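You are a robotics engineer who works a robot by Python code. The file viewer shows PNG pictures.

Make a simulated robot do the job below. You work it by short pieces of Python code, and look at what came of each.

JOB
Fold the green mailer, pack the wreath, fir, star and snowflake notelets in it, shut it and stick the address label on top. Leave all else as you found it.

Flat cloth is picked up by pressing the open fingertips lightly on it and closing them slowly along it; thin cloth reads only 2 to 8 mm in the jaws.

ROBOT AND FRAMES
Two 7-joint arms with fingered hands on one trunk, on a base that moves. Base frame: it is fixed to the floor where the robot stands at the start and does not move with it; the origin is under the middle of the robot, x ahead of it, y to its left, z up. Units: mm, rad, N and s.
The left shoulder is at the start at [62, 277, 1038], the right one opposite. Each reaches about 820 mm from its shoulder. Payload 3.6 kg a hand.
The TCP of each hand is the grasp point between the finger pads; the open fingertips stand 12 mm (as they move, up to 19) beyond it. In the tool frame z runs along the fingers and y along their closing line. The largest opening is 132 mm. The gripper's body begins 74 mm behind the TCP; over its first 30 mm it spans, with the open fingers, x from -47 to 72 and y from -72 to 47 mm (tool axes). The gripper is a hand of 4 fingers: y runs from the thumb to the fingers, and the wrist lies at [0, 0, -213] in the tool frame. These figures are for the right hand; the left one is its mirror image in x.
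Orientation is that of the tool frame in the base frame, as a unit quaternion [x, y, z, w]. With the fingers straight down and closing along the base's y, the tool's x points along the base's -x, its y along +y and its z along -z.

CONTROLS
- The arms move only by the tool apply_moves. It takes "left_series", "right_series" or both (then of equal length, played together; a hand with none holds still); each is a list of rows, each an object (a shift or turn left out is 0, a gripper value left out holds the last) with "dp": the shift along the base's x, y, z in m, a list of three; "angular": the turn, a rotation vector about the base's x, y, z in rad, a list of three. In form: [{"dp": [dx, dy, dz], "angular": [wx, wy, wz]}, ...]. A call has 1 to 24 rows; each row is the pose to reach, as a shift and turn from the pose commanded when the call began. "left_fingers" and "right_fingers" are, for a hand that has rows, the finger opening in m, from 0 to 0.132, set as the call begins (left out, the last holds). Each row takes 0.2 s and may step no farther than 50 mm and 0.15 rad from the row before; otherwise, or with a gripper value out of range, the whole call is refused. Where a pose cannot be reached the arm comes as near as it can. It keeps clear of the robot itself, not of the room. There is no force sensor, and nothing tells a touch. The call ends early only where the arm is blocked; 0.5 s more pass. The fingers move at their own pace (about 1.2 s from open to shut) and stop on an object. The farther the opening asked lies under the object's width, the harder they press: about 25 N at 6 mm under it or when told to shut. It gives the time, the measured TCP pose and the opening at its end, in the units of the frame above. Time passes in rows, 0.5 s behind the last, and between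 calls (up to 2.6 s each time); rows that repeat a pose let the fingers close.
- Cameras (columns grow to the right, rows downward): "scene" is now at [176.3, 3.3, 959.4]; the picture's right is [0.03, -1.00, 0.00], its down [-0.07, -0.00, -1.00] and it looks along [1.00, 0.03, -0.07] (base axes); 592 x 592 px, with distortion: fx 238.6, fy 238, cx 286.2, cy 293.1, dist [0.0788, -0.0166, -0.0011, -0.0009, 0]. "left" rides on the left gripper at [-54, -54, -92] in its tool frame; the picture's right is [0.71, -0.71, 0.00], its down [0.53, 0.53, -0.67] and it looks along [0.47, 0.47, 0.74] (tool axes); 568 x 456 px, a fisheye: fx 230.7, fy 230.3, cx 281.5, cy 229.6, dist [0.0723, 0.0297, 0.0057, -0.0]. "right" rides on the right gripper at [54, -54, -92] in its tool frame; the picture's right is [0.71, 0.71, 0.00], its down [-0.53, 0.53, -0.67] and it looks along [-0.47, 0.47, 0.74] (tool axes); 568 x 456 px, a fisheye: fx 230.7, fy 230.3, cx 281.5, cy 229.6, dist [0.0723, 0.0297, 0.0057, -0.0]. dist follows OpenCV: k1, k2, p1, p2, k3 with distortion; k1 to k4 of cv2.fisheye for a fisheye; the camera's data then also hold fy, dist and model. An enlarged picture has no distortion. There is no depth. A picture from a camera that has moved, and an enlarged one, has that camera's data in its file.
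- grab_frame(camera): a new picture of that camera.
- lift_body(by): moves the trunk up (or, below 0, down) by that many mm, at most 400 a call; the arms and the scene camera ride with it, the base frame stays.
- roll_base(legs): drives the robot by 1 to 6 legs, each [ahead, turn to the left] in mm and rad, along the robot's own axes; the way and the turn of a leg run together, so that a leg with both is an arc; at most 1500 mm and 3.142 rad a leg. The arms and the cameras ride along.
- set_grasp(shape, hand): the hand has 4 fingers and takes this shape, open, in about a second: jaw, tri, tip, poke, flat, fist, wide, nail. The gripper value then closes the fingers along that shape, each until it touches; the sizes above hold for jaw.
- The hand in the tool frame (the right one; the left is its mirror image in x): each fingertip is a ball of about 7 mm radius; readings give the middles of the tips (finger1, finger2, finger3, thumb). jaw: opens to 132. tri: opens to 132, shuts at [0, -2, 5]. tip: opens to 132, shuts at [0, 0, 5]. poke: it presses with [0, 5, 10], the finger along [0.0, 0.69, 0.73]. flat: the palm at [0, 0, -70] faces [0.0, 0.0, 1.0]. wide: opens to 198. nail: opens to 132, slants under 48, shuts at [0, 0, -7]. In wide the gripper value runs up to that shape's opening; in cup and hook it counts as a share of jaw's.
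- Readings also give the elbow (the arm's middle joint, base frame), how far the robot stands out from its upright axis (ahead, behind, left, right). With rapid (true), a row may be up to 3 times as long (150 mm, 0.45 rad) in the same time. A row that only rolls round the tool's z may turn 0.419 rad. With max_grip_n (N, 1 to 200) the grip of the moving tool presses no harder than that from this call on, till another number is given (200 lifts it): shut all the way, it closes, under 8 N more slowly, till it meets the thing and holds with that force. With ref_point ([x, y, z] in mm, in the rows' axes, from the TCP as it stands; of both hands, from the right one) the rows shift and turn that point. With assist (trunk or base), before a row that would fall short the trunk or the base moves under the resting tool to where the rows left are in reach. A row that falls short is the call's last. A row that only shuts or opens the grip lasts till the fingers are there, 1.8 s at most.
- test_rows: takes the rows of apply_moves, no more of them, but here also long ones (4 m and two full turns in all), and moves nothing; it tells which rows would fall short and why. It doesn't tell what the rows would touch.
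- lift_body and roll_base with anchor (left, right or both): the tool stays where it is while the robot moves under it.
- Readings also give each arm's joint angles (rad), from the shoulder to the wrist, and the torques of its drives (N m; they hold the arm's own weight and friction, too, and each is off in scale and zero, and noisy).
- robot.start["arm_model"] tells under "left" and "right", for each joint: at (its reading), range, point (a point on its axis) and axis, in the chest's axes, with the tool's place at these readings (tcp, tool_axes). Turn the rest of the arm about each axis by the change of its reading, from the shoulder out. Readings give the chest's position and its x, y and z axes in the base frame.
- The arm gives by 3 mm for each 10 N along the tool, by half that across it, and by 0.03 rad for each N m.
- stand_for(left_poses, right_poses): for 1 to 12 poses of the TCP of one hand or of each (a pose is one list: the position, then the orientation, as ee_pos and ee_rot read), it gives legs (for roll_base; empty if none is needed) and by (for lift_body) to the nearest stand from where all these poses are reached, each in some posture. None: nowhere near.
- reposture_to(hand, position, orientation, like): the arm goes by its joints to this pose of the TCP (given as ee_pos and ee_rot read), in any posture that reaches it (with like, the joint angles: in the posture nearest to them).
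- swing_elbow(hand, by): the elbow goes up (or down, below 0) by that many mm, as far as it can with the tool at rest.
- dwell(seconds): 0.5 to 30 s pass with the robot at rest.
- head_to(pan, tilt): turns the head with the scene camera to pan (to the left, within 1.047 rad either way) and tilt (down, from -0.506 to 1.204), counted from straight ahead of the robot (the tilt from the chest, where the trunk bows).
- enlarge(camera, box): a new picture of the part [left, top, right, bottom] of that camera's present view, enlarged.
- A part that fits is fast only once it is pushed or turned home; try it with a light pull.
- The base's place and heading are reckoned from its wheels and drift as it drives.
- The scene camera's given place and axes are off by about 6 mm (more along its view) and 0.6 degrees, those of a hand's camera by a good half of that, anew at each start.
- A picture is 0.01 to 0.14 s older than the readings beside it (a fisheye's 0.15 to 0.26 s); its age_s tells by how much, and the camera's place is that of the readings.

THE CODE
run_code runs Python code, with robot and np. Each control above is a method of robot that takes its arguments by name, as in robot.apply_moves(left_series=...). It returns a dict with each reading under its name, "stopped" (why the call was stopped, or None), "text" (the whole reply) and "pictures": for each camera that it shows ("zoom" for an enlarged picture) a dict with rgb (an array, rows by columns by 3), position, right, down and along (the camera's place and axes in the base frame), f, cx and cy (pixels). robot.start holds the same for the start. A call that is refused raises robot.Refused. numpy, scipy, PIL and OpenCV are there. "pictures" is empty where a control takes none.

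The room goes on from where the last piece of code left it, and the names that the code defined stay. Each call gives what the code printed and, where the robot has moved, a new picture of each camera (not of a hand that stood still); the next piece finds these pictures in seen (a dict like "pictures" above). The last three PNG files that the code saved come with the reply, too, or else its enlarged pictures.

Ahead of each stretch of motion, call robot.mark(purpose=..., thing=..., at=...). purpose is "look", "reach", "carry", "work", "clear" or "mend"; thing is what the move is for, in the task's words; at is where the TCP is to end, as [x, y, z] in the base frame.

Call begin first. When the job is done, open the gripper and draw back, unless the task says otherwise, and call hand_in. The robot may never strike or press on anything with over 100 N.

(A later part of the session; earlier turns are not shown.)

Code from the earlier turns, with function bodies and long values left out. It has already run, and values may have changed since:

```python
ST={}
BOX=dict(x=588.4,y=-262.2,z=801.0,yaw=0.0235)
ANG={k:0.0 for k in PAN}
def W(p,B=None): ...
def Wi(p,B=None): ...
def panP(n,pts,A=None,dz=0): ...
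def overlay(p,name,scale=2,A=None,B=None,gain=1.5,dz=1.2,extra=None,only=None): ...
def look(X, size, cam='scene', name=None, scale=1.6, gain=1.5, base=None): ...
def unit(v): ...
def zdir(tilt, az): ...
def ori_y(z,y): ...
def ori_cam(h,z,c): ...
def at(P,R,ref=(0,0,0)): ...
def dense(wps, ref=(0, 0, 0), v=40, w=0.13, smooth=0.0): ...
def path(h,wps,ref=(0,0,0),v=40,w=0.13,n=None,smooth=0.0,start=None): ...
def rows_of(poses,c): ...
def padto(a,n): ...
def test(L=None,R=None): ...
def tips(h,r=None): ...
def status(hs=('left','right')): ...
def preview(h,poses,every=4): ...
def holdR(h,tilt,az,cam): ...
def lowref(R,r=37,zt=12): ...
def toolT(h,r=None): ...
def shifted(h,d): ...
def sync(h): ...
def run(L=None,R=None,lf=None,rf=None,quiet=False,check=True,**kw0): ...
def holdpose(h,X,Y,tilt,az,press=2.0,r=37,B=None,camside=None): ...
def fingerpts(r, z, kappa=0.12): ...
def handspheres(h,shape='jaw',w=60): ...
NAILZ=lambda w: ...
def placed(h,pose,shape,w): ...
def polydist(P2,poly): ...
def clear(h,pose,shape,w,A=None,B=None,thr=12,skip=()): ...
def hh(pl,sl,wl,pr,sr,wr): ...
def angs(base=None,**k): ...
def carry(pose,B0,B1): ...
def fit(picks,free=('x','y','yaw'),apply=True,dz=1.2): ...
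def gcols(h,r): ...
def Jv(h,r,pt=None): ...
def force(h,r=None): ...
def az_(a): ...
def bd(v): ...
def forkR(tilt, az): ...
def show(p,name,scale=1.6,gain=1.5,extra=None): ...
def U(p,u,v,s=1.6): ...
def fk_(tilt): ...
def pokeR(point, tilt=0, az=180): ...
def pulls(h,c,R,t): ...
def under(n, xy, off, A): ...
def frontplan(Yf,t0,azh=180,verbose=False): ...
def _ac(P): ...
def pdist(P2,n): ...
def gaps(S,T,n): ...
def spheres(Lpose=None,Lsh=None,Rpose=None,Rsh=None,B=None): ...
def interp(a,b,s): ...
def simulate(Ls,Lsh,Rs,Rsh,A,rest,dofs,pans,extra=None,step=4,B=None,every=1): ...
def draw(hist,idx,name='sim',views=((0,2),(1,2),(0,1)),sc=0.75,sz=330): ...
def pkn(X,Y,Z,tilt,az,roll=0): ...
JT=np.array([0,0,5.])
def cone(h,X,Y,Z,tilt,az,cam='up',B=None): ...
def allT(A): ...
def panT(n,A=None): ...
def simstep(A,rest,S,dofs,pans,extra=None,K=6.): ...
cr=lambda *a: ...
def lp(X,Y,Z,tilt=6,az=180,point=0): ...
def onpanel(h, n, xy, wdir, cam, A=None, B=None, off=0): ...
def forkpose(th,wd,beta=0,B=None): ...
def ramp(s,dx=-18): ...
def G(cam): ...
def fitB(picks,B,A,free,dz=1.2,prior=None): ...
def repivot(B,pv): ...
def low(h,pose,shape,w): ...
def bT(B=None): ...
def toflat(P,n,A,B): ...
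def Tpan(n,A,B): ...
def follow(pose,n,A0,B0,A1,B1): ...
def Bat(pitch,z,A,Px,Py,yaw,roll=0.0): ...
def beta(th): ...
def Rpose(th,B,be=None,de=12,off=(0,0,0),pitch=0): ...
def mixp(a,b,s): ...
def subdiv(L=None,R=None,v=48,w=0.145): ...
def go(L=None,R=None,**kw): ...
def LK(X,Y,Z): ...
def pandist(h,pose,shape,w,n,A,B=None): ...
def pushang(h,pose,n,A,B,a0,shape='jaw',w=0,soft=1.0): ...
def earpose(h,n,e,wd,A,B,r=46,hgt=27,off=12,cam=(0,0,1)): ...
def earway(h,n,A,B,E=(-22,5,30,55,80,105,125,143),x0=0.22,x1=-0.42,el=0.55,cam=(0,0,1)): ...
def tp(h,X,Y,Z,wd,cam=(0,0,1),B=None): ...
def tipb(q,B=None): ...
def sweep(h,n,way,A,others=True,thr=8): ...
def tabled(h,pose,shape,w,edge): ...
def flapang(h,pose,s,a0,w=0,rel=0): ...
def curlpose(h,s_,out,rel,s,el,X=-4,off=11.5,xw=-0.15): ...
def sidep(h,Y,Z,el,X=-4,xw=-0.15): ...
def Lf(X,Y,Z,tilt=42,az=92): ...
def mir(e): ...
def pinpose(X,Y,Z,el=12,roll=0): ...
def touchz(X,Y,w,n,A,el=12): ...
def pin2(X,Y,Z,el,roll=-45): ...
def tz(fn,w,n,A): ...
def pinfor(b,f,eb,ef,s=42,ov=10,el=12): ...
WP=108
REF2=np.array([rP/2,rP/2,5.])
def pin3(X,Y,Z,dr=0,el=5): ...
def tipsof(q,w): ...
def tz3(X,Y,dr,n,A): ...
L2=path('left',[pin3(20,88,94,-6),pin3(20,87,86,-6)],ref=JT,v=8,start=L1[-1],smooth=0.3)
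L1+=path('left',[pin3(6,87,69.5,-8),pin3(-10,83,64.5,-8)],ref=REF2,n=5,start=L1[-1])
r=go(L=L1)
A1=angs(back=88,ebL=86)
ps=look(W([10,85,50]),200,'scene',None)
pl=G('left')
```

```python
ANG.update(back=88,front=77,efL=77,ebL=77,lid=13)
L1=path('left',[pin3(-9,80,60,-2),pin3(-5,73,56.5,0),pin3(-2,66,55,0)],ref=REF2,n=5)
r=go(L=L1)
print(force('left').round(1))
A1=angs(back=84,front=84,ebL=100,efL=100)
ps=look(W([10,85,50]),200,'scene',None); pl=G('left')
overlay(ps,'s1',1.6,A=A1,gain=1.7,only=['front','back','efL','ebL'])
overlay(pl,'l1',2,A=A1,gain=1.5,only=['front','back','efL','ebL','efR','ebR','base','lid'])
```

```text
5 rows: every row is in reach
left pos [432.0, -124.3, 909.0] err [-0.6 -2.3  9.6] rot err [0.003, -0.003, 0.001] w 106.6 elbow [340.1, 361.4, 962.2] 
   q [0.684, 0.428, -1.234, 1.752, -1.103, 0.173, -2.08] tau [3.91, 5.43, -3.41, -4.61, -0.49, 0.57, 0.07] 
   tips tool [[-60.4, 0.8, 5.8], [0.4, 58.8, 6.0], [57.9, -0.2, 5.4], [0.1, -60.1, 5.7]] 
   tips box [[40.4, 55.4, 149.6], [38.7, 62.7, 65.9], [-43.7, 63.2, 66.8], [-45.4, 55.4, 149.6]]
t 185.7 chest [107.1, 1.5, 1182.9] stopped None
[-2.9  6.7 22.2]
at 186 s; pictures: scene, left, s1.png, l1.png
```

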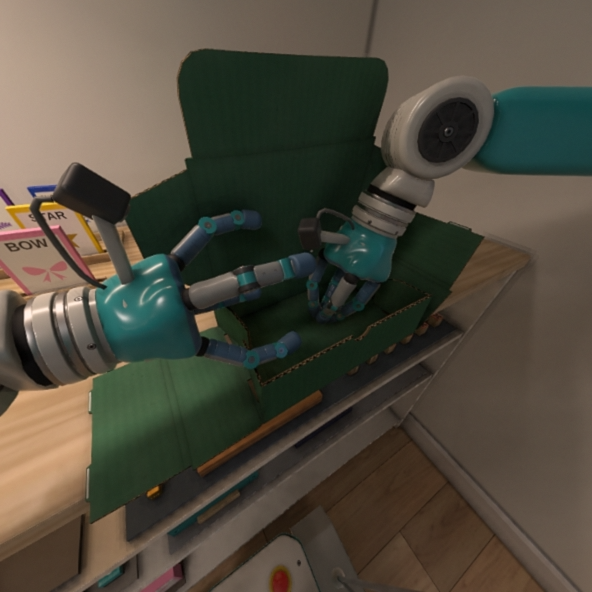

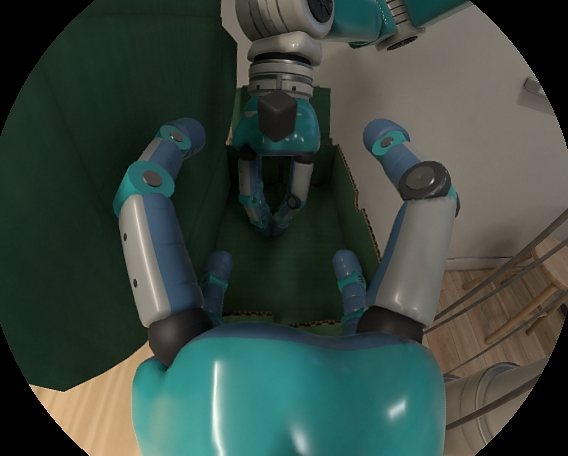

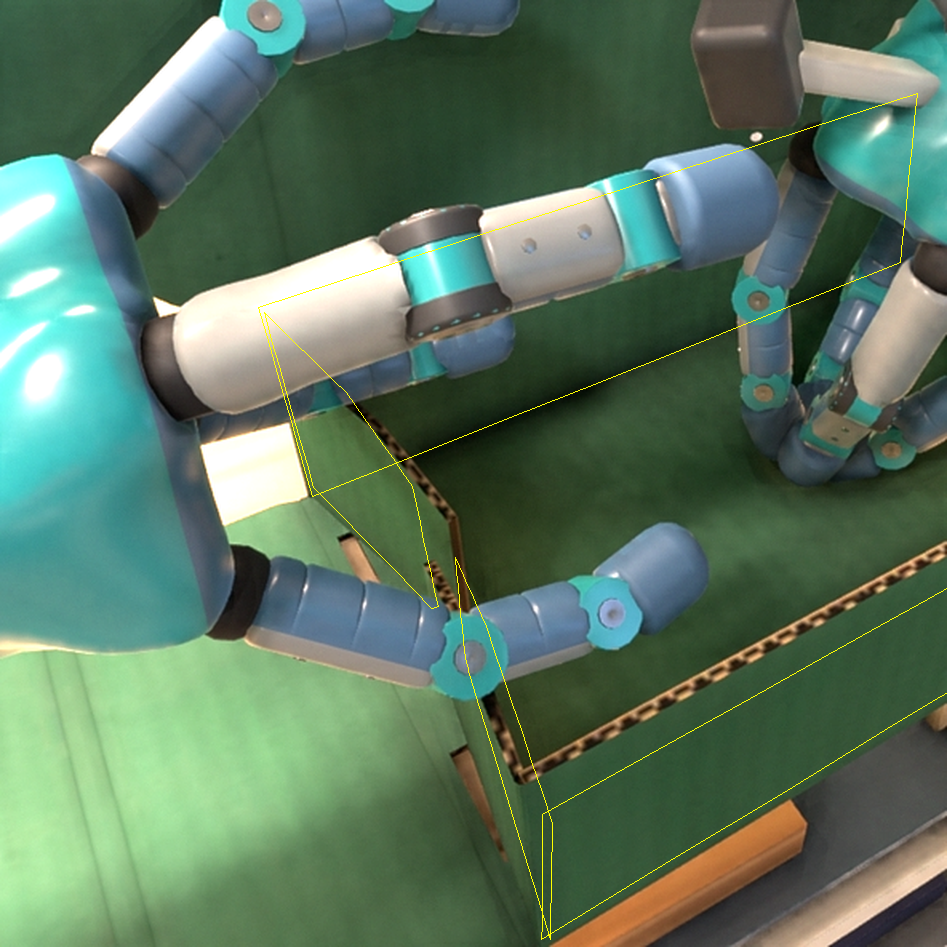

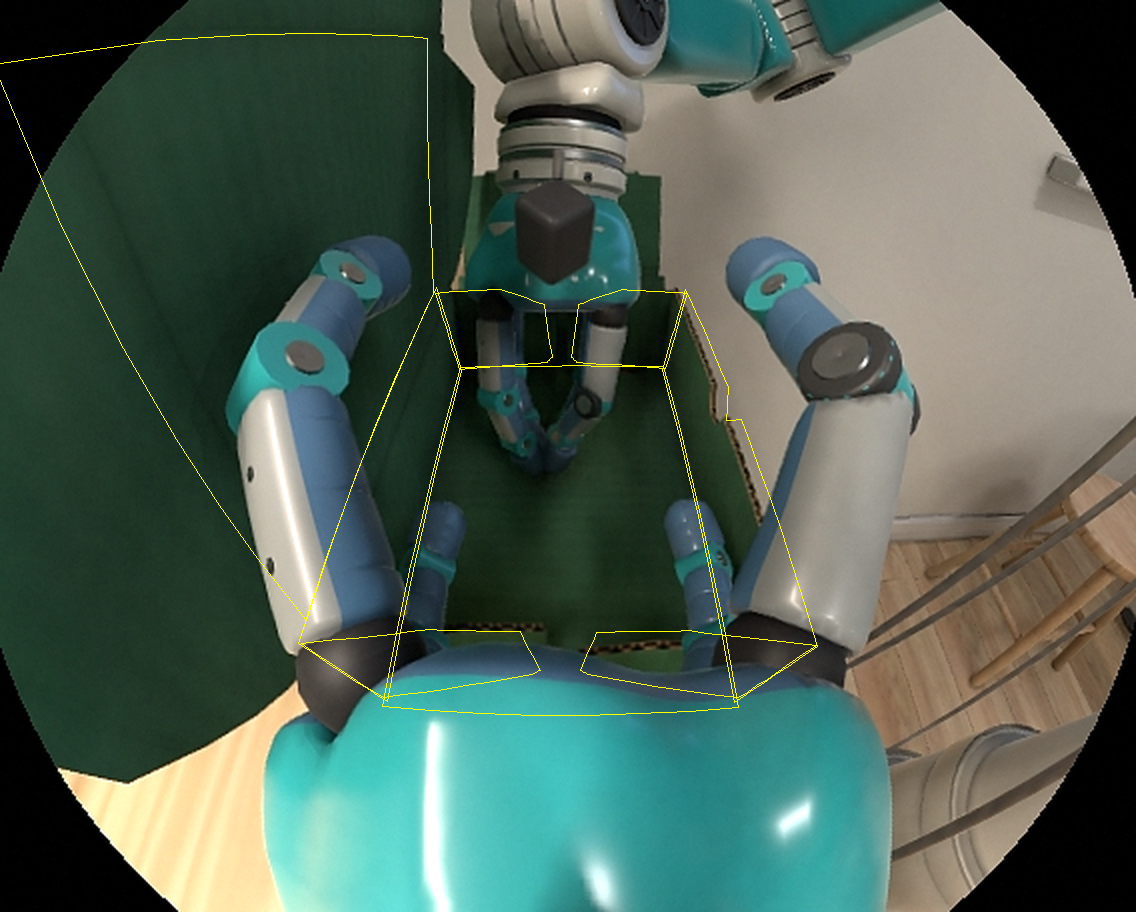

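```python
ANG.update(back=88.5,front=90,efL=95,ebL=103,lid=13,outR=48,spR=7.5,inR=7.5,efR=88,ebR=88)
WC=76; rC=WC/2+7
def refin(h,w=WC): r=w/2+7; return np.array([r/2 if h=='right' else -r/2,-r/2,5.])
def side2(h,Y,Z,el,X=-4,xw=-0.12,w=WC):
    R=sidep(h,0,0,el,0,xw)[1]; sy=1 if h=='left' else -1; return at(W([X,sy*abs(Y),Z]),R,refin(h,w))
def curl2(h,out,rel,s,el,X=-4,off=8.5,xw=-0.12,w=WC):
    s_='L' if h=='left' else 'R'; sy=1 if h=='left' else -1; A=angs(**{'out'+s_:out,'sp'+s_:rel/2,'in'+s_:rel/2}); P=under('in'+s_,(X,sy*(185+s)),off,A)
    return side2(h,P[1],P[2],el,X,xw,w),A,P
Lnow=(np.array(ST['r']['left_ee_pos']),ST['cmd_left'][1])
CUR=[(48,15,48,40),(60,17,48,41),(75,26,48,45),(90,40,47,54),(91,60,46,66),(91,80,46,78),(91,100,46,87),(91,115,46,90)]
for e in CUR:
    q,A,P=curl2('right',*e); print(e,P.round(1),'wrist',(q[0]+q[1]@[0,0,-213]).round(),clear('right',q,'jaw',WC,A=A,thr=14),hh(Lnow,'jaw',WP,q,'jaw',WC))
way=[sidep('right',32,45,68,X=2,xw=-0.1),sidep('right',70,110,64,X=-4,xw=-0.14),side2('right',130,172,55),side2('right',190,168,46),side2('right',204,125,41),side2('right',196,98,40)]
R1=path('right',way+[curl2('right',*e)[0] for e in CUR[1:4]],ref=refin('right'),v=32,smooth=0.6)
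for i,q in enumerate(R1):
    w=min(WC,max(0,(i-2)*22)); print(i,Wi(q[0]+q[1]@refin('right')).round(),w,'wrist',(q[0]+q[1]@[0,0,-213]).round(),clear('right',q,'jaw',w,thr=10),hh(Lnow,'jaw',WP,q,'jaw',w))
test(R=R1)
```

```text
(48, 15, 48, 40) [  -4.  -189.9   92.9] wrist [ 427. -566. 1009.] {'inR:f1': 1.5, 'inR:th': -1.5} (236.3, 'th', 'th')
(60, 17, 48, 41) [  -4.  -167.3  107.6] wrist [ 426. -542. 1027.] {'inR:f1': 2.2, 'inR:th': -2.2} (211.1, 'th', 'th')
(75, 26, 48, 45) [  -4.  -129.5  118.5] wrist [ 424. -495. 1050.] {'inR:f1': 3.1, 'inR:th': -3.1, 'dR:f1': 5.5} (172.1, 'th', 'th')
(90, 40, 47, 54) [ -4.  -87.2 113.1] wrist [ 420. -430. 1071.] {'lid:f1': 12.0, 'inR:f1': 3.7, 'inR:th': -3.7, 'dR:f1': 10.9} (132.8, 'th', 'th')
(91, 60, 46, 66) [ -4.  -72.6 100.9] wrist [ 418. -380. 1087.] {'lid:f1': 13.3, 'efR:f3': 12.8, 'outR:f3': 9.8, 'spR:f3': 9.8, 'inR:f1': 3.8, 'inR:f3': 12.0, 'inR:th': -3.8} (118.7, 'th', 'cam')
(91, 80, 46, 78) [ -4.  -63.8  86.1] wrist [ 415. -330. 1092.] {'efR:f3': 8.2, 'ebR:f2': 13.8, 'outR:f2': 9.9, 'outR:f3': 5.3, 'spR:f2': 9.9, 'spR:f3': 5.3, 'inR:f1': 3.8, 'inR:f2': 11.4, 'inR:f3': 8.9, 'inR:th': -3.8} (81.6, 'th', 'cam')
(91, 100, 46, 87) [ -4.  -60.4  69.3] wrist [ 413. -294. 1085.] {'efR:f3': 3.8, 'ebR:f2': 7.4, 'outR:f2': 4.4, 'outR:f3': 3.3, 'spR:f2': 4.4, 'spR:f3': 4.0, 'inR:f1': 3.7, 'inR:f2': 8.5, 'inR:f3': 9.7, 'inR:th': -3.7} (54.3, 'th', 'cam')
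(91, 115, 46, 90) [ -4.  -61.7  56.6] wrist [ 413. -284. 1074.] {'efR:f3': 5.0, 'ebR:f2': 4.8, 'outR:f2': 4.9, 'outR:f3': 4.7, 'spR:f2': 6.1, 'spR:f3': 8.3, 'inR:f1': 3.4, 'inR:f2': 11.8, 'inR:th': -3.4} (46.5, 'th', 'cam')
0 [ 4.  1. 42.] 0 wrist [ 429. -300. 1033.] {'tuck:body': 5.4} (37.1, 'th', 'cam')
1 [  1. -11.  71.] 0 wrist [ 422. -315. 1059.] {} (53.9, 'th', 'cam')
2 [ -2. -27.  98.] 0 wrist [ 417. -335. 1083.] {} (81.4, 'th', 'cam')
3 [ -3. -45. 122.] 22 wrist [ 413. -359. 1103.] {} (100.1, 'th', 'th')
4 [ -4. -70. 139.] 44 wrist [ 415. -393. 1114.] {} (121.3, 'th', 'th')
5 [ -4. -98. 154.] 66 wrist [ 419. -429. 1123.] {'lid:f1': 9.3, 'dR:f1': 8.6} (141.3, 'th', 'th')
6 [  -4. -126.  167.] 76 wrist [ 422. -465. 1128.] {'dR:f1': 8.0} (166.3, 'th', 'th')
7 [  -4. -156.  170.] 76 wrist [ 424. -507. 1119.] {'dR:f1': 9.3} (196.2, 'th', 'th')
8 [  -4. -183.  163.] 76 wrist [ 426. -545. 1098.] {} (222.6, 'th', 'th')
9 [  -4. -197.  140.] 76 wrist [ 427. -568. 1065.] {} (236.8, 'th', 'th')
10 [  -4. -197.  114.] 76 wrist [ 427. -572. 1031.] {'inR:f1': 1.8, 'inR:th': -4.9} (238.8, 'th', 'th')
11 [  -4. -178.  106.] 76 wrist [ 426. -553. 1023.] {'inR:f1': -2.6, 'inR:th': -0.4} (221.6, 'th', 'th')
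12 [  -4. -149.  112.] 76 wrist [ 425. -519. 1037.] {} (192.1, 'th', 'th')
13 [  -4. -118.  116.] 76 wrist [ 423. -478. 1054.] {'spR:f3': 7.5, 'inR:f2': -8.0, 'inR:f3': -8.3, 'dR:f1': 7.1} (161.8, 'th', 'th')
14 [ -4. -87. 113.] 76 wrist [ 420. -430. 1071.] {'inR:f2': 1.2, 'inR:f3': 2.8} (132.8, 'th', 'th')
15 rows: every row is in reach
at 186 s; pictures: scene
```

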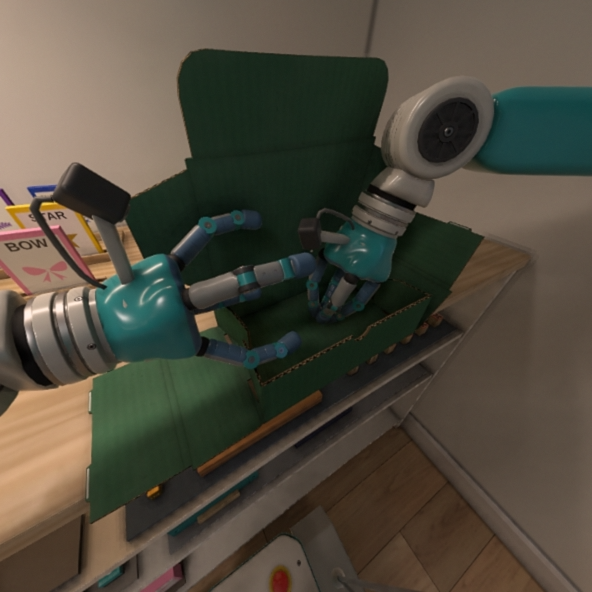

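```python
way=[sidep('right',32,45,68,X=0,xw=-0.12),sidep('right',70,110,64,X=-7,xw=-0.15),side2('right',130,176,58,X=-8),side2('right',196,176,52,X=-8),side2('right',210,135,48,X=-7),side2('right',207,100,46,X=-6)]
CUR=[(50,15,46,45),(62,17,47,44),(76,26,47,47),(90,42,47,55)]
R1=path('right',way,ref=refin('right'),v=32,smooth=0.45)
R1+=path('right',[curl2('right',*e,X=-6)[0] for e in CUR],ref=refin('right'),v=20,smooth=0.4,start=R1[-1])
for i,q in enumerate(R1):
    w=min(WC,(i+1)*22); print(i,Wi(q[0]+q[1]@refin('right')).round(),w,'wrist',(q[0]+q[1]@[0,0,-213]).round(),clear('right',q,'jaw',w,thr=10),hh(Lnow,'jaw',WP,q,'jaw',w))
```

```text
0 [ 3.  1. 42.] 22 wrist [ 425. -299. 1032.] {'tuck:body': 9.3} (34.9, 'th', 'cam')
1 [ -1. -10.  70.] 44 wrist [ 416. -314. 1058.] {} (50.9, 'th', 'cam')
2 [ -4. -26.  97.] 66 wrist [ 411. -334. 1081.] {} (74.5, 'th', 'th')
3 [ -7. -43. 122.] 76 wrist [ 408. -357. 1102.] {} (86.3, 'th', 'th')
4 [ -7. -68. 139.] 76 wrist [ 410. -387. 1116.] {'lid:f1': 9.9} (108.4, 'th', 'th')
5 [ -8. -94. 155.] 76 wrist [ 413. -419. 1128.] {'lid:f1': 8.9} (134.2, 'th', 'th')
6 [  -8. -121.  170.] 76 wrist [ 417. -452. 1139.] {} (161.8, 'th', 'th')
7 [  -8. -151.  176.] 76 wrist [ 419. -488. 1139.] {} (191.5, 'th', 'th')
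8 [  -8. -181.  175.] 76 wrist [ 421. -526. 1131.] {} (221.4, 'th', 'th')
9 [  -8. -201.  160.] 76 wrist [ 423. -553. 1107.] {} (240.3, 'th', 'th')
10 [  -7. -208.  131.] 76 wrist [ 424. -567. 1071.] {} (248.4, 'th', 'th')
11 [  -6. -207.  100.] 76 wrist [ 425. -570. 1035.] {} (251.7, 'th', 'th')
12 [  -6. -190.   96.] 76 wrist [ 425. -555. 1028.] {'inR:f1': -0.5, 'inR:th': -2.9} (235.5, 'th', 'th')
13 [  -6. -174.  102.] 76 wrist [ 424. -541. 1032.] {'inR:f1': -0.2, 'inR:th': 1.6} (218.6, 'th', 'th')
14 [  -6. -157.  110.] 76 wrist [ 423. -524. 1040.] {} (201.1, 'th', 'th')
15 [  -6. -140.  115.] 76 wrist [ 422. -503. 1049.] {'inR:f2': 7.5, 'inR:f3': 5.3} (183.0, 'th', 'th')
16 [  -6. -122.  117.] 76 wrist [ 421. -481. 1057.] {'spR:f3': 9.9, 'inR:f2': -8.1, 'inR:f3': -8.0, 'dR:f1': 8.5} (165.2, 'th', 'th')
17 [  -6. -104.  115.] 76 wrist [ 419. -454. 1065.] {'inR:f2': -8.6, 'inR:f3': -9.1} (148.2, 'th', 'th')
18 [ -6. -86. 112.] 76 wrist [ 418. -426. 1072.] {'inR:f2': 2.8, 'inR:f3': 4.3} (131.6, 'th', 'th')
at 186 s; pictures: none, as the robot has not moved
```

```python
robot.mark(purpose='work',thing='right side wall of the mailer',at=R1[-1][0].tolist())
r=go(R=R1,rf=WC,max_grip_n=30)
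status(['left']); print(force('left').round(1),force('right').round(1))
A1=angs(outR=88,spR=21,inR=21)
ps=look(W([0,-90,60]),200,'scene',None); pl=G('left')
overlay(ps,'s1',1.6,A=A1,gain=1.9,only=['front','back','efR','ebR','outR','inR'])
pz=look(W([0,-100,60]),150,'left',None)
overlay(pz,'l1',1.6,A=A1,gain=1.9,only=['front','back','efR','ebR','base','outR','inR'])
```

```text
19 rows: every row is in reach
right pos [436.8, -304.2, 898.0] err [-0.4 -0.4 -1. ] rot err [0.001, -0.006, -0.002] w 79.1 elbow [179.0, -583.8, 1116.8] 
   q [0.124, 1.377, -0.37, 2.15, 1.737, -1.018, 1.293] tau [6.38, 11.55, 6.94, -0.2, 0.27, 0.39, -0.03] 
   tips tool [[44.7, 0.7, 5.3], [0.2, 44.5, 4.8], [-44.3, -0.7, 5.7], [0.8, -47.5, 5.3]] 
   tips box [[25.4, -88.8, 113.9], [25.0, -140.1, 78.4], [-37.8, -134.7, 71.4], [-39.2, -81.7, 108.9]]
t 190.1 chest [110.6, 0.1, 1179.6] stopped None
left pos [434.5, -122.4, 899.2] err [ 1.9 -0.4 -0.2] rot err [0.002, 0.002, -0.001] w 111.2 elbow [334.8, 362.7, 952.8] 
   q [0.656, 0.421, -1.215, 1.738, -1.1, 0.199, -2.107] tau [10.5, -0.09, 2.55, 3.21, 0.16, -0.3, 0.02] 
   tips tool [[-60.4, 0.8, 5.8], [-0.5, 69.4, 2.2], [62.1, -0.8, 4.9], [0.1, -60.1, 5.7]] 
   tips box [[43.2, 57.1, 139.6], [49.2, 68.8, 49.4], [-44.7, 65.7, 54.7], [-42.6, 57.3, 140.0]]
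t 190.1 chest [110.6, 0.1, 1179.6] stopped None
[-1.4  7.1  2.3] [-1.2  1.8 -4. ]
at 190 s; pictures: scene, right, left, s1.png, l1.png
```

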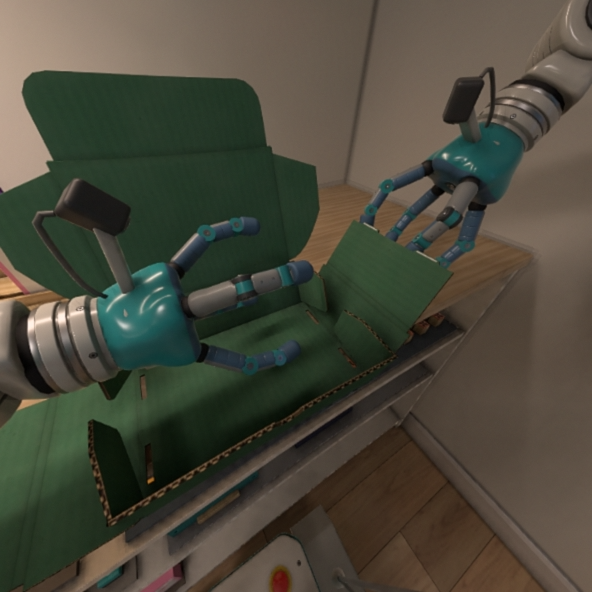

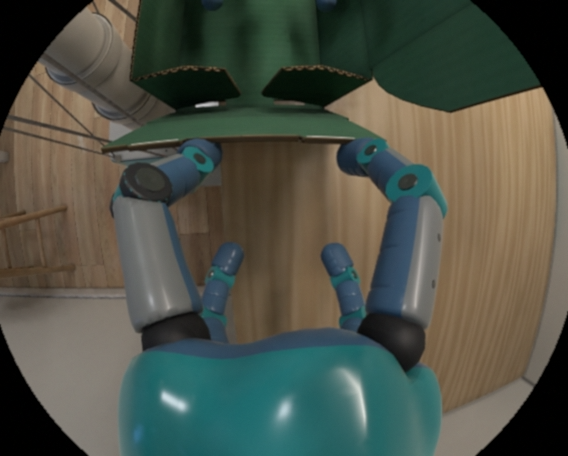

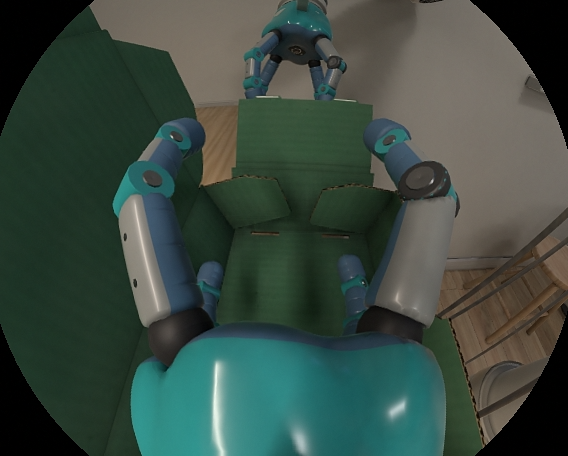

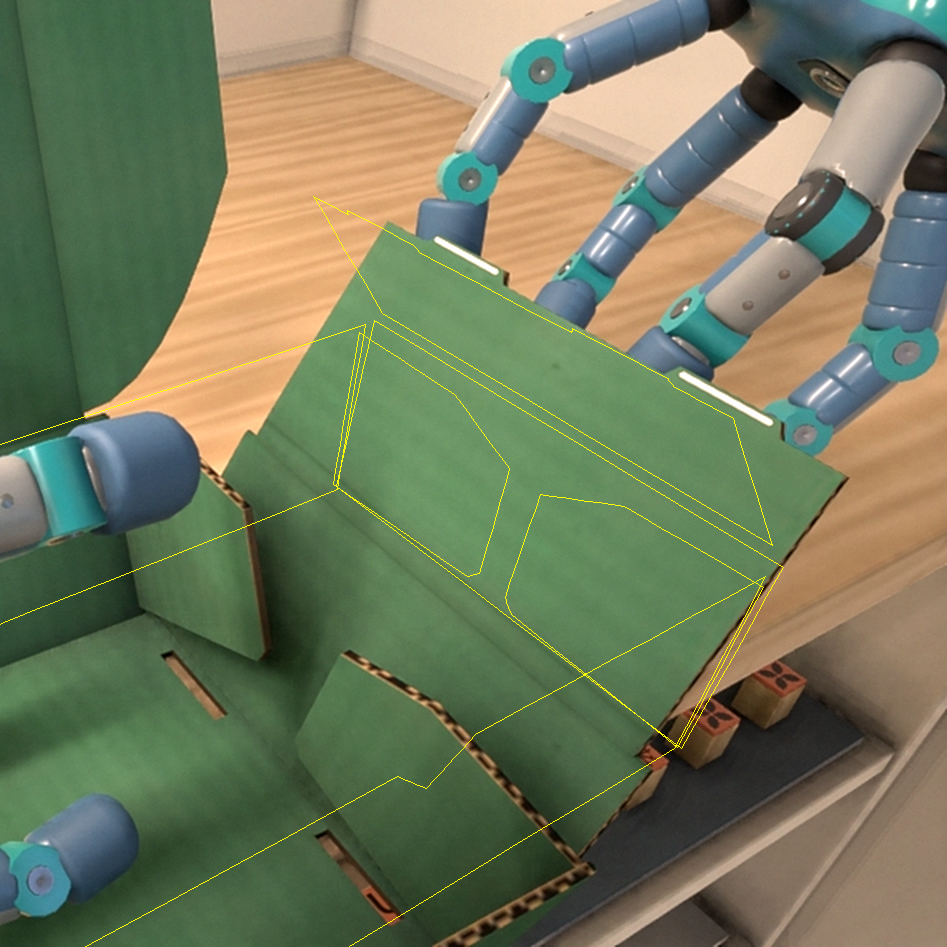

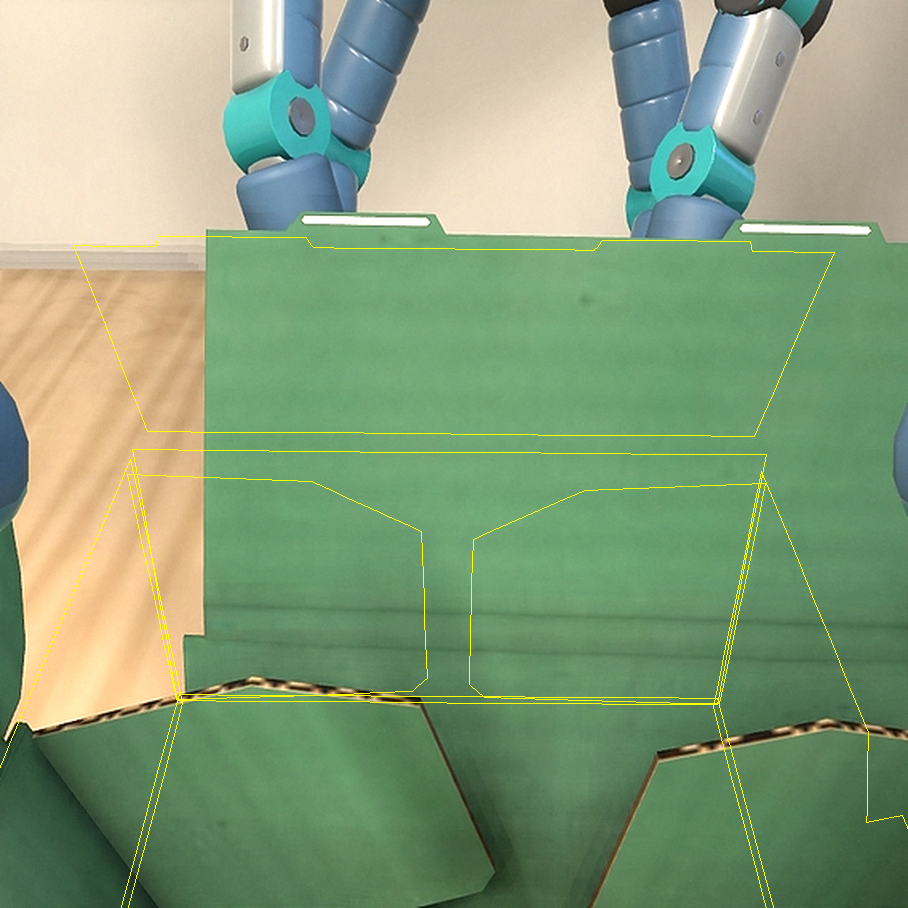

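```python
pS=G('scene'); pl=G('left'); pr=G('right')
B1=dict(BOX,x=BOX['x']-27,y=BOX['y']+92)
A1=angs(back=70,front=72,lid=0,outR=48,spR=7.5,inR=7.5,efL=80,ebL=80)
ps=look(W([0,0,40],B1),420,'scene',None)
overlay(ps,'s1',1.8,A=A1,B=B1,gain=1.7); overlay(pl,'l1',2,A=A1,B=B1,gain=1.5); overlay(pr,'r1',2,A=A1,B=B1,gain=1.5)
```

```text
at 190 s; pictures: s1.png, l1.png, r1.png
```

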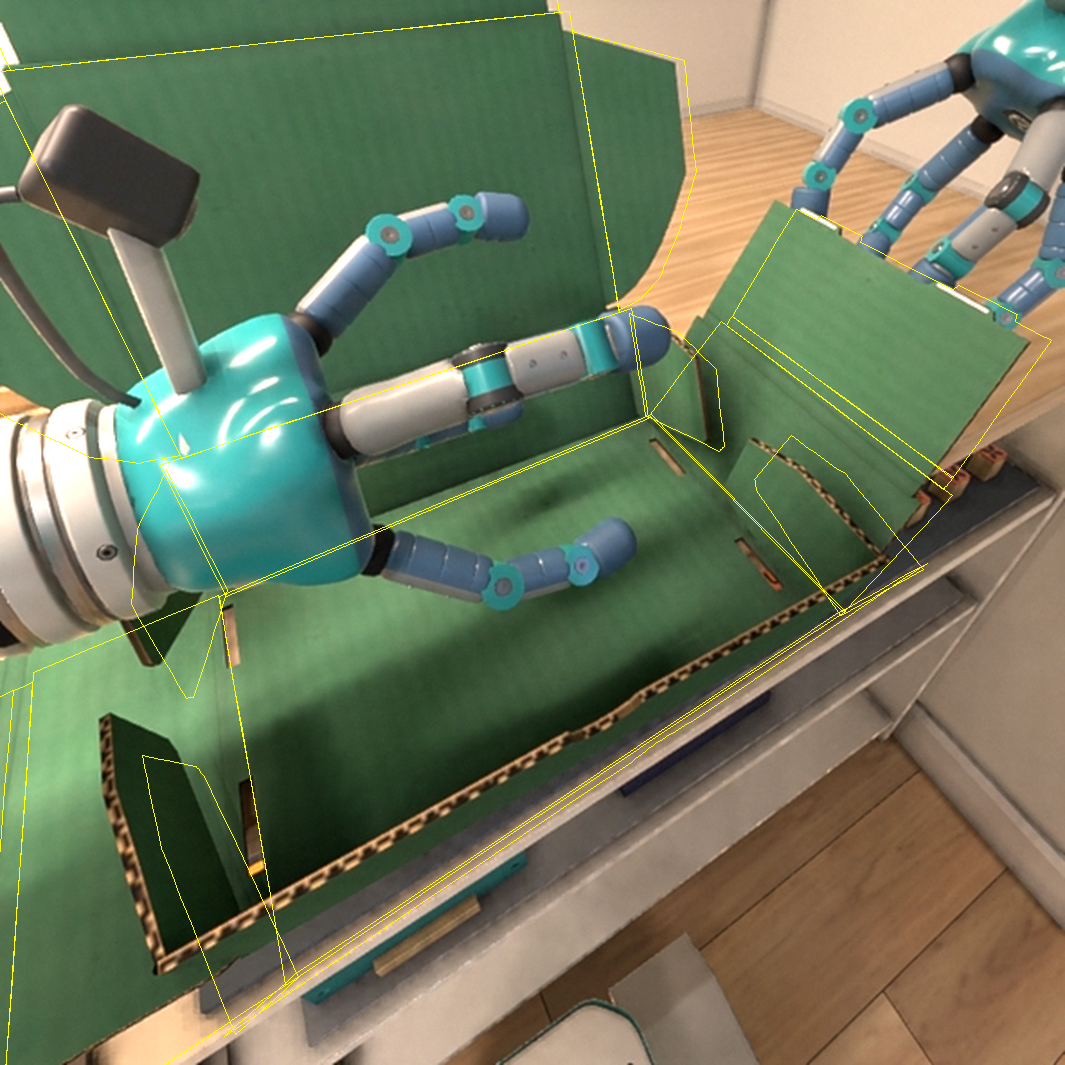

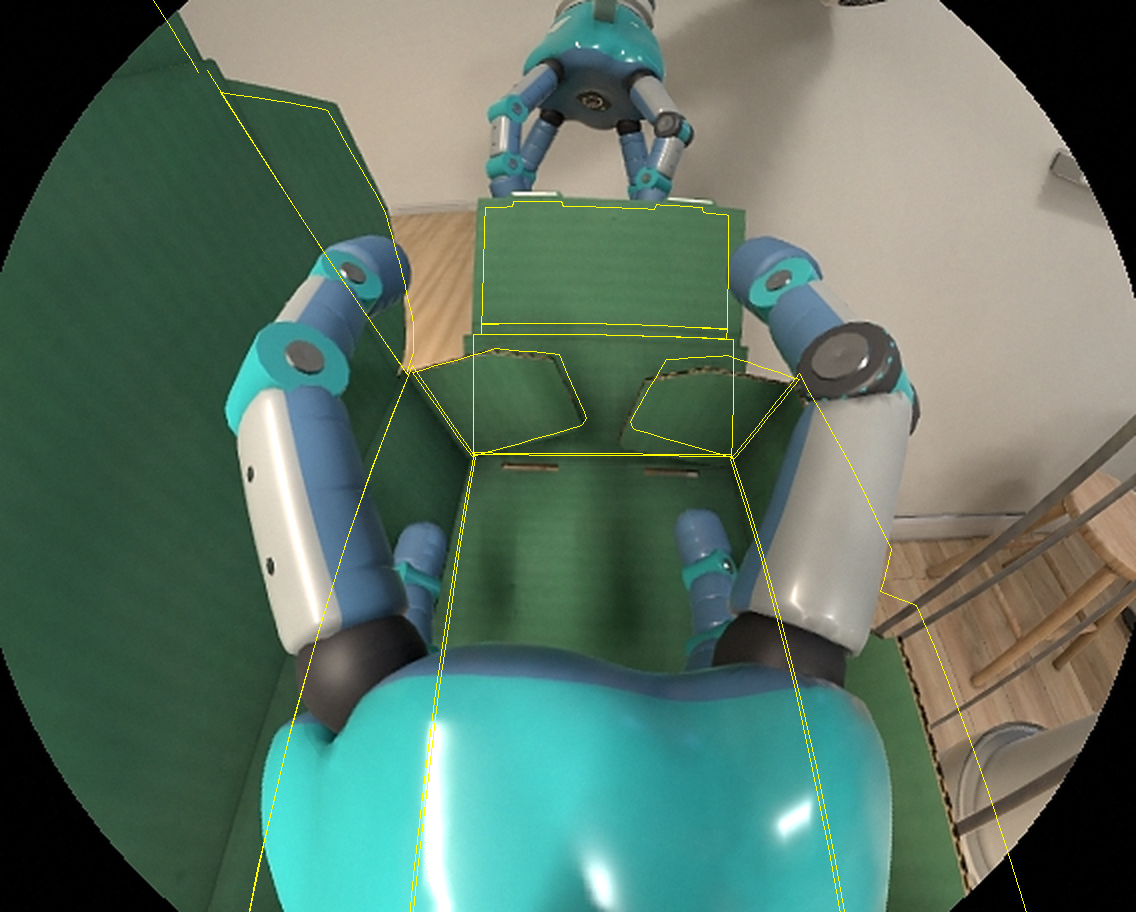

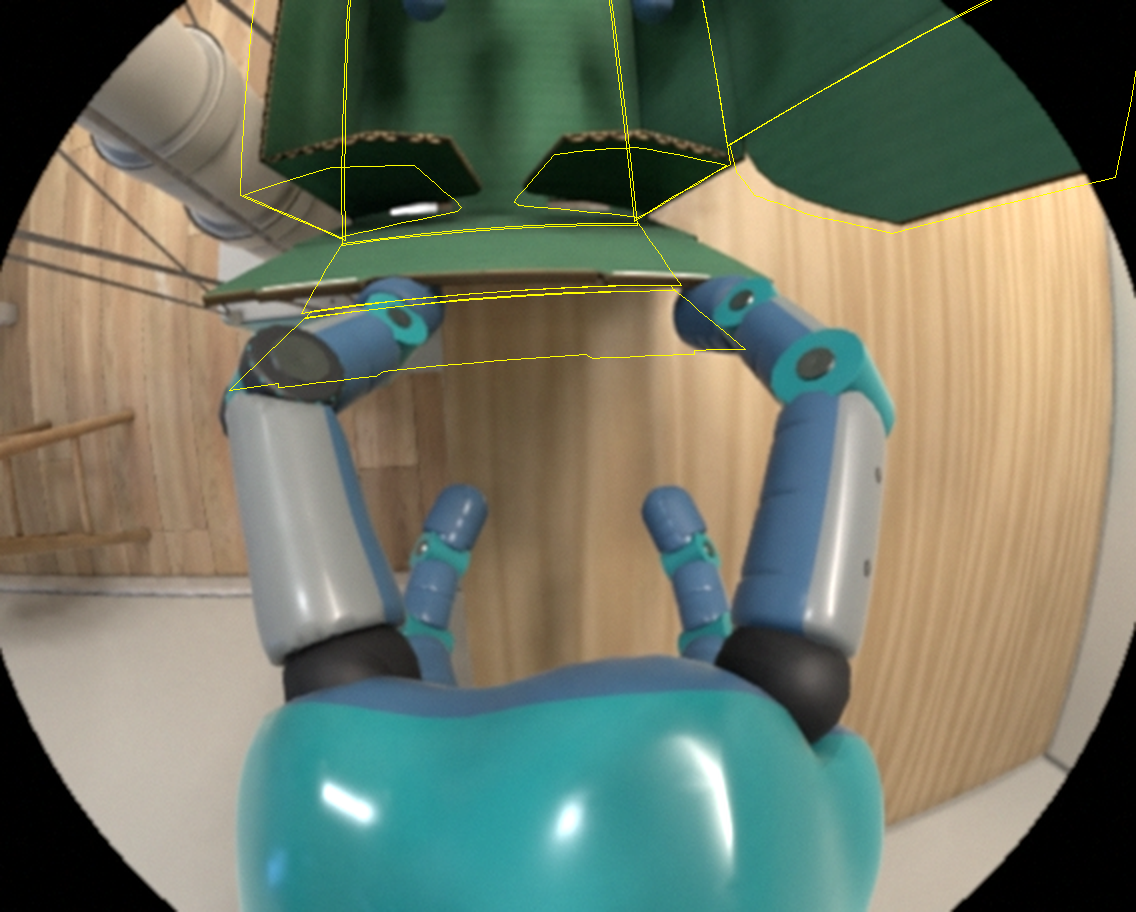

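```python
S=1.8
pk=[(ps,227,607,S,'base',(52,107)),(ps,234,666,S,'base',(23,107)),(ps,245.5,780,S,'base',(-23,107)),(ps,257.5,876.5,S,'base',(-52,107)),(ps,652.5,439.5,S,'base',(52,-107)),(ps,683,473.5,S,'base',(23,-107)),(ps,738.5,540,S,'base',(-23,-107)),(ps,777.5,588.5,S,'base',(-52,-107)),
(ps,160,970,S,'front',(-135.7,110.5),0),(ps,886,558,S,'front',(-135.7,-110.5),0),(ps,107,716,S,'efL',(-118.4,177),0),(ps,152,665,S,'ebL',(78,177),0),(ps,754,440,S,'efR',(-118.4,-177),0),(ps,712,448,S,'ebR',(78,-177),0),
(ps,777,202,S,'inR',(65,-247.7)),(ps,1025,342,S,'inR',(-65,-247.7)),(ps,697,316,S,'outR',(72.5,-179)),(ps,918,497,S,'outR',(-72,-179)),(ps,607,306,S,'back',(137.4,-110.5)),(ps,676,63,S,'dR',(249.5,-158)),
(pl,478,198,2,'inR',(65,-247.7)),(pl,746,210,2,'inR',(-65,-247.7)),(pl,463,335,2,'outR',(72.5,-179)),(pl,749,347,2,'outR',(-72,-179)),(pl,337,103,2,'dR',(249.5,-158)),(pl,501,467,2,'base',(52,-107)),(pl,699,474,2,'base',(-52,-107))]
B2,A2=fitB(pk,B1,dict(A1,dR=0),['x','y','yaw','front','back','lid','efL','ebL','efR','ebR','outR','spR'])
overlay(ps,'s1',1.8,A=A2,B=B2,gain=1.7)
print(Wi(tips('left'),B2).round(1),Wi(tips('right'),B2).round(1))
```

```text
{'x': 418.3, 'y': -89.2, 'yaw': 0.0091, 'front': 78.1, 'back': 66.6, 'lid': 10.5, 'efL': 79.7, 'ebL': 80.1, 'efR': 90.7, 'ebR': 88.6, 'outR': 61.2, 'spR': -6.6} res mm [1.4 1.4 1.1 1.5 0.3 0.6 0.6 1.2 0.7 0.5 1.1 1.1 0.1 4.1 1.5 1.  0.4 1.8 6.5 4.3 1.4 1.8 1.5 1.9 3.1 1.2 1.1]
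[[ 59.6 -41.1 139.6]
 [ 65.1 -29.2  49.4]
 [-28.5 -36.1  54.7]
 [-26.2 -44.5 140. ]] [[  47.9 -187.6  113.9]
 [  49.6 -238.9   78.4]
 [ -13.4 -236.2   71.4]
 [ -17.  -183.2  108.9]]
at 190 s; pictures: s1.png
```

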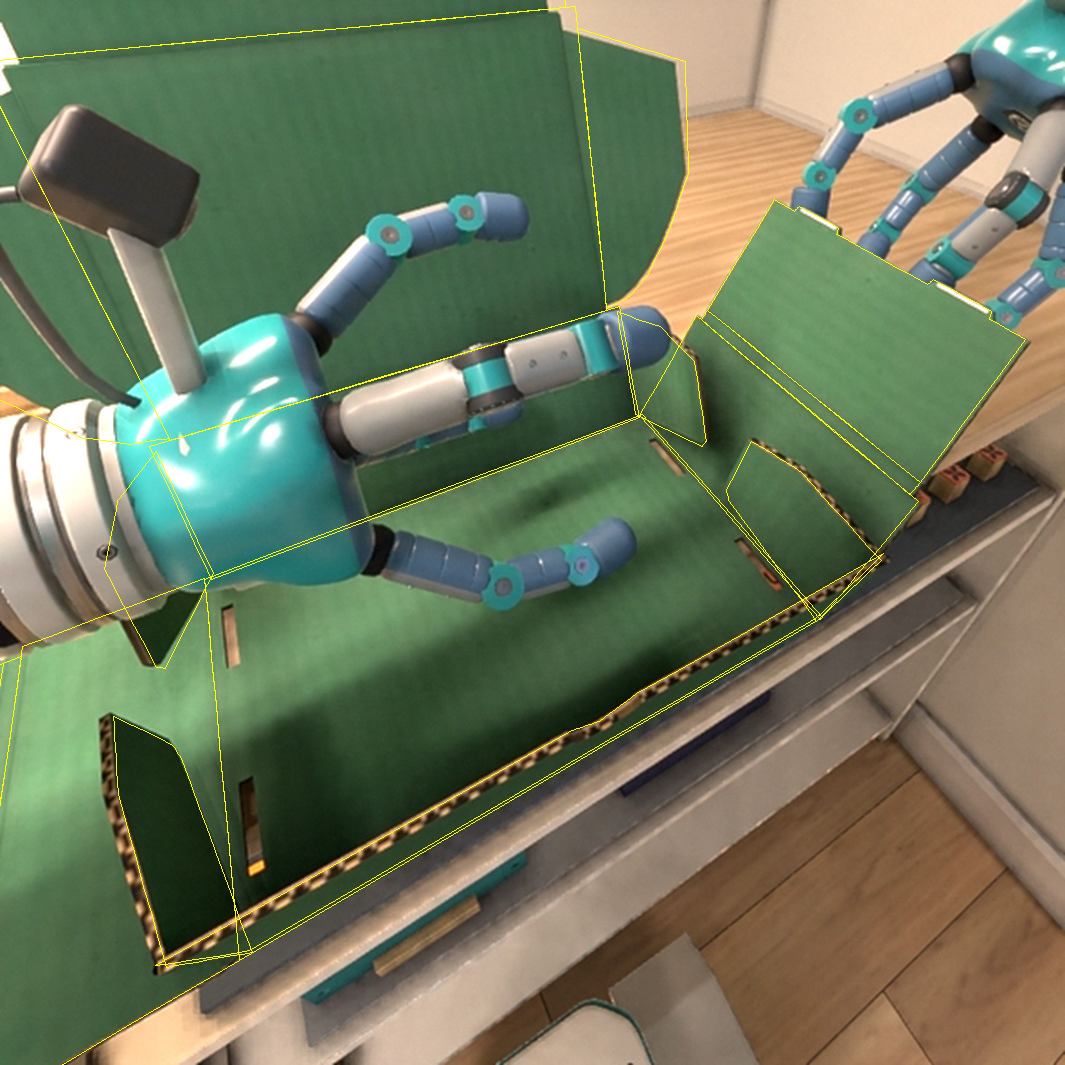

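```python
BOX.update(B2); ANG.update(A2); ANG.update(spR=0.5,inR=0.5,outR=61)
c=ST['cmd_left']; print(Wi(c[0]+c[1]@REF2).round(1))
L1=path('left',[pin3(16,-25,80,0,4),pin3(17,20,92,-4,2),pin3(19,75,92,-8,0),pin3(20,95,86,-8,0)],ref=REF2,v=28,smooth=0.5)
for q in L1: print(Wi(q[0]+q[1]@REF2).round(),clear('left',q,'jaw',WP,thr=10))
robot.mark(purpose='mend',thing='left ears of the mailer (pin anew after it slid)',at=pin3(20,95,75,-8,0)[0].tolist())
r=go(L=L1)
print(force('left').round(1))
ps=look(W([10,85,50]),220,'scene',None); pl=G('left')
overlay(ps,'s1',1.6,gain=1.7,only=['front','back','efL','ebL','base'])
overlay(pl,'l1',2,gain=1.5,only=['front','back','efL','ebL','efR','ebR','base','lid','inR'])
```

```text
[ 14.1 -34.1  55. ]
[ 16. -23.  76.] {}
[16. -3. 86.] {}
[17. 21. 91.] {}
[18. 46. 92.] {}
[19. 71. 91.] {'ebL:f2': 3.7}
[20. 95. 86.] {'ebL:f2': 0.5}
6 rows: every row is in reach
left pos [444.6, 10.6, 930.0] err [ 1.2 -0.4  0.3] rot err [0.004, 0.006, -0.0] w 109.9 elbow [267.3, 453.8, 959.0] 
   q [0.414, 0.688, -0.888, 1.881, -0.824, 0.574, -2.236] tau [9.21, 3.27, 1.98, 3.66, 0.29, -0.1, 0.04] 
   tips tool [[-60.4, 0.8, 5.8], [-0.3, 60.2, 4.5], [60.3, -0.5, 4.4], [0.1, -60.1, 5.7]] 
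   tips box [[76.2, 93.6, 164.4], [63.4, 95.3, 80.9], [-21.4, 95.3, 93.4], [-8.7, 93.7, 177.1]]
t 192.7 chest [110.9, 0.8, 1182.3] stopped None
[-0.2  6.   0.6]
at 193 s; pictures: scene, left, s1.png, l1.png
```

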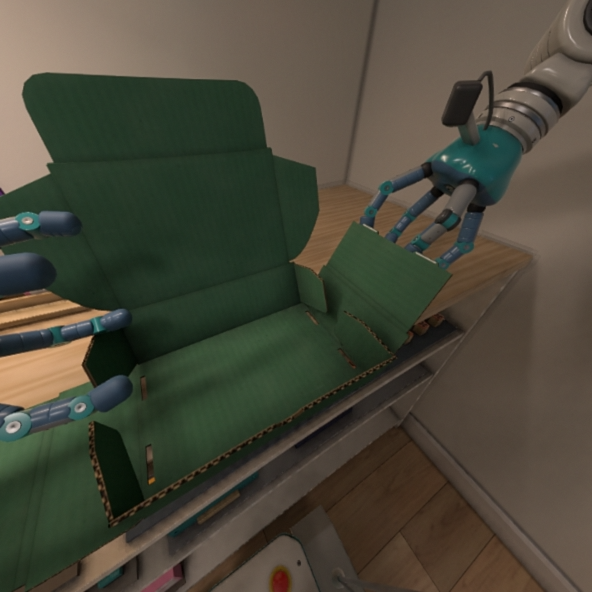

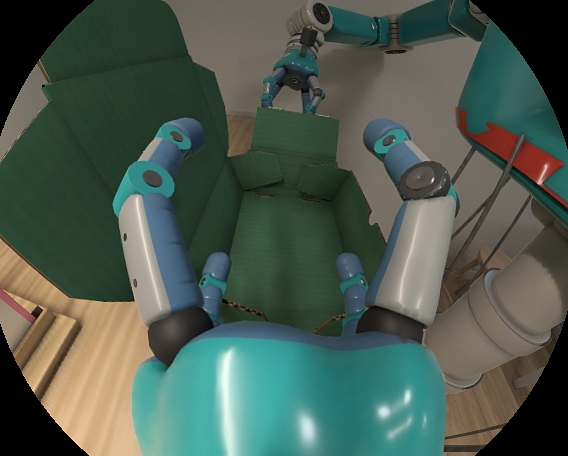

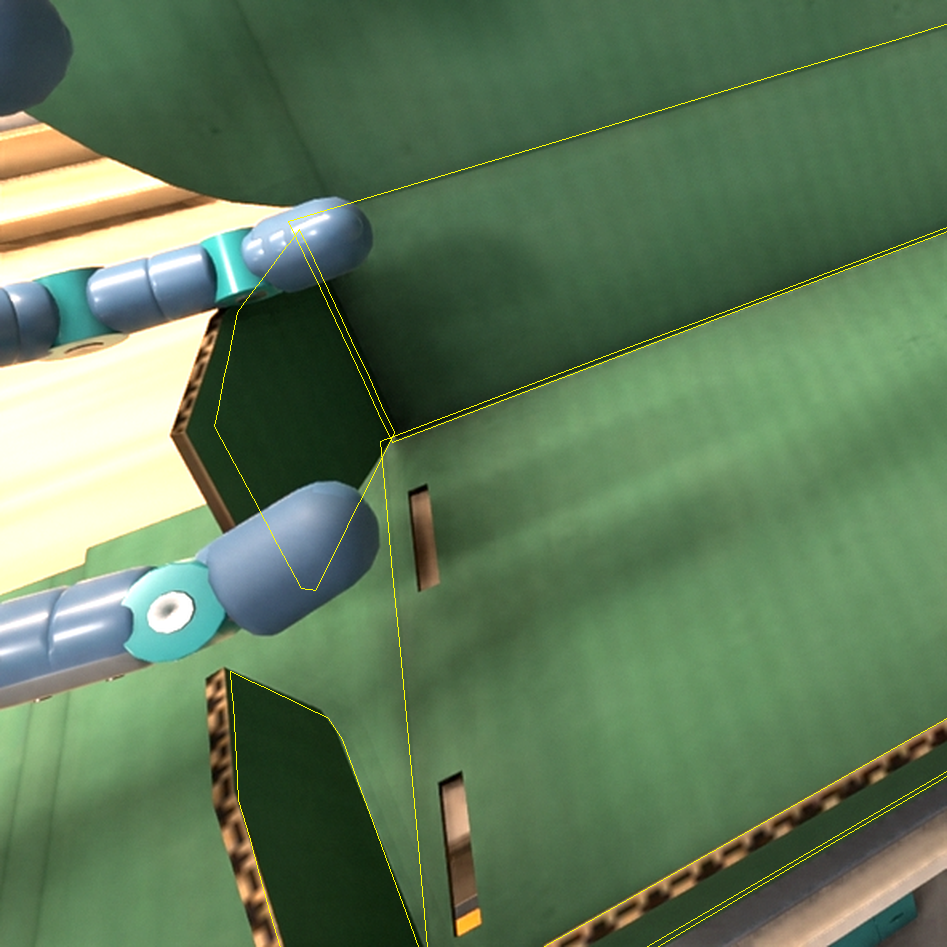

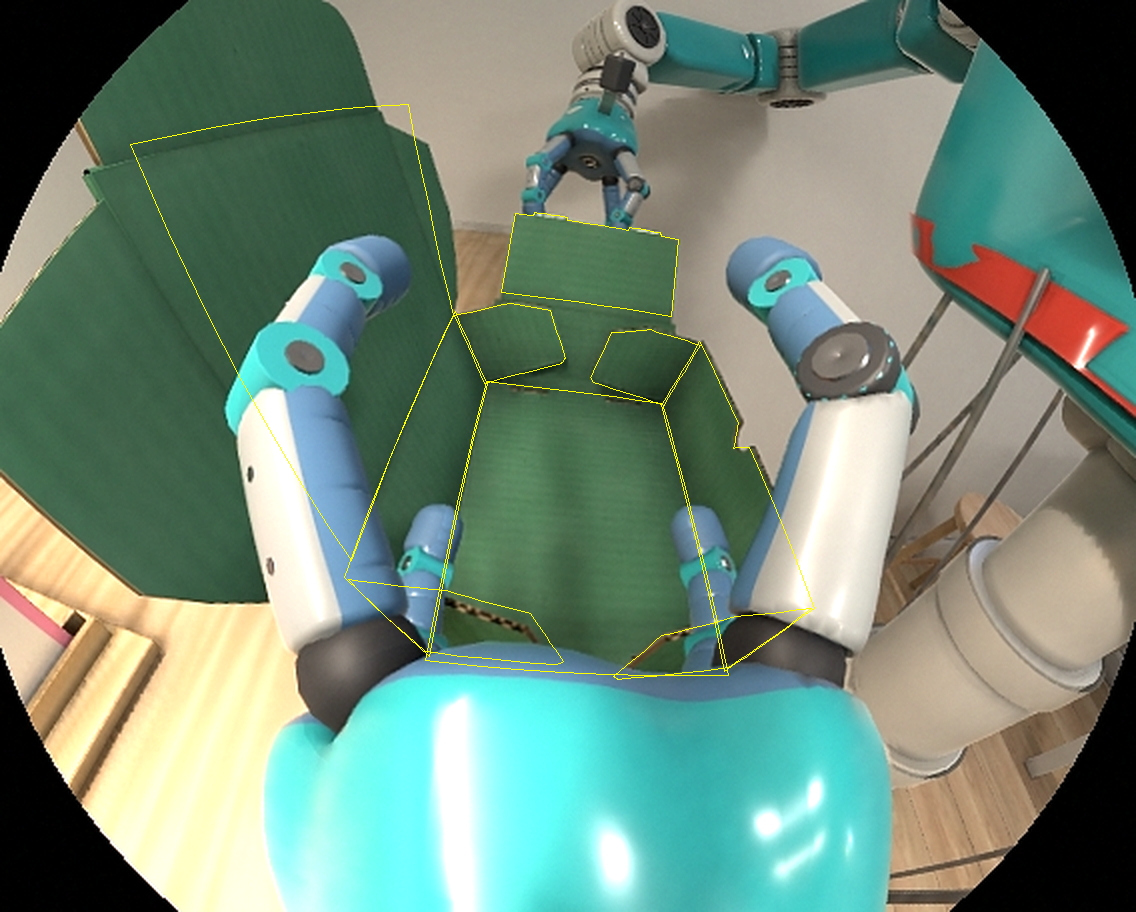

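```python
ANG.update(ebL=73,lid=5)
robot.mark(purpose='work',thing='long walls of the mailer (pull upright by the left ears)',at=pin3(-2,82,55,0,0)[0].tolist())
L1=path('left',[pin3(20,94,80,-8,0),pin3(20,88,75,-8,0)],ref=REF2,n=2)
L1+=path('left',[pin3(6,88,70.5,-8,0),pin3(-10,88,65.5,-8,0)],ref=REF2,n=5,start=L1[-1])
r=go(L=L1)
print(force('left').round(1))
A1=angs(back=88,ebL=84,lid=13)
ps=look(W([10,85,50]),220,'scene',None); pl=G('left')
overlay(ps,'s1',1.6,A=A1,gain=1.7,only=['front','back','efL','ebL','base'])
overlay(pl,'l1',2,A=A1,gain=1.5,only=['front','back','efL','ebL','efR','ebR','base','lid','inR'])
```

```text
7 rows: every row is in reach
left pos [417.8, 2.0, 917.9] err [ 4.4 -1.8  8.7] rot err [-0.003, -0.032, -0.001] w 107.5 elbow [249.4, 452.0, 948.5] 
   q [0.351, 0.668, -0.916, 1.92, -0.876, 0.543, -2.286] tau [1.72, 6.4, -4.57, -1.59, -0.69, 0.73, 0.94] 
   tips tool [[-60.4, 0.8, 5.8], [0.3, 60.1, 5.3], [60.3, -0.5, 4.4], [-0.3, -60.7, 5.3]] 
   tips box [[47.9, 85.5, 154.2], [37.8, 85.7, 69.9], [-46.9, 86.8, 79.5], [-37.5, 86.1, 164.4]]
t 194.6 chest [110.5, 0.7, 1182.4] stopped None
[ 4.5  2.5 14.9]
at 195 s; pictures: scene, left, s1.png, l1.png
```

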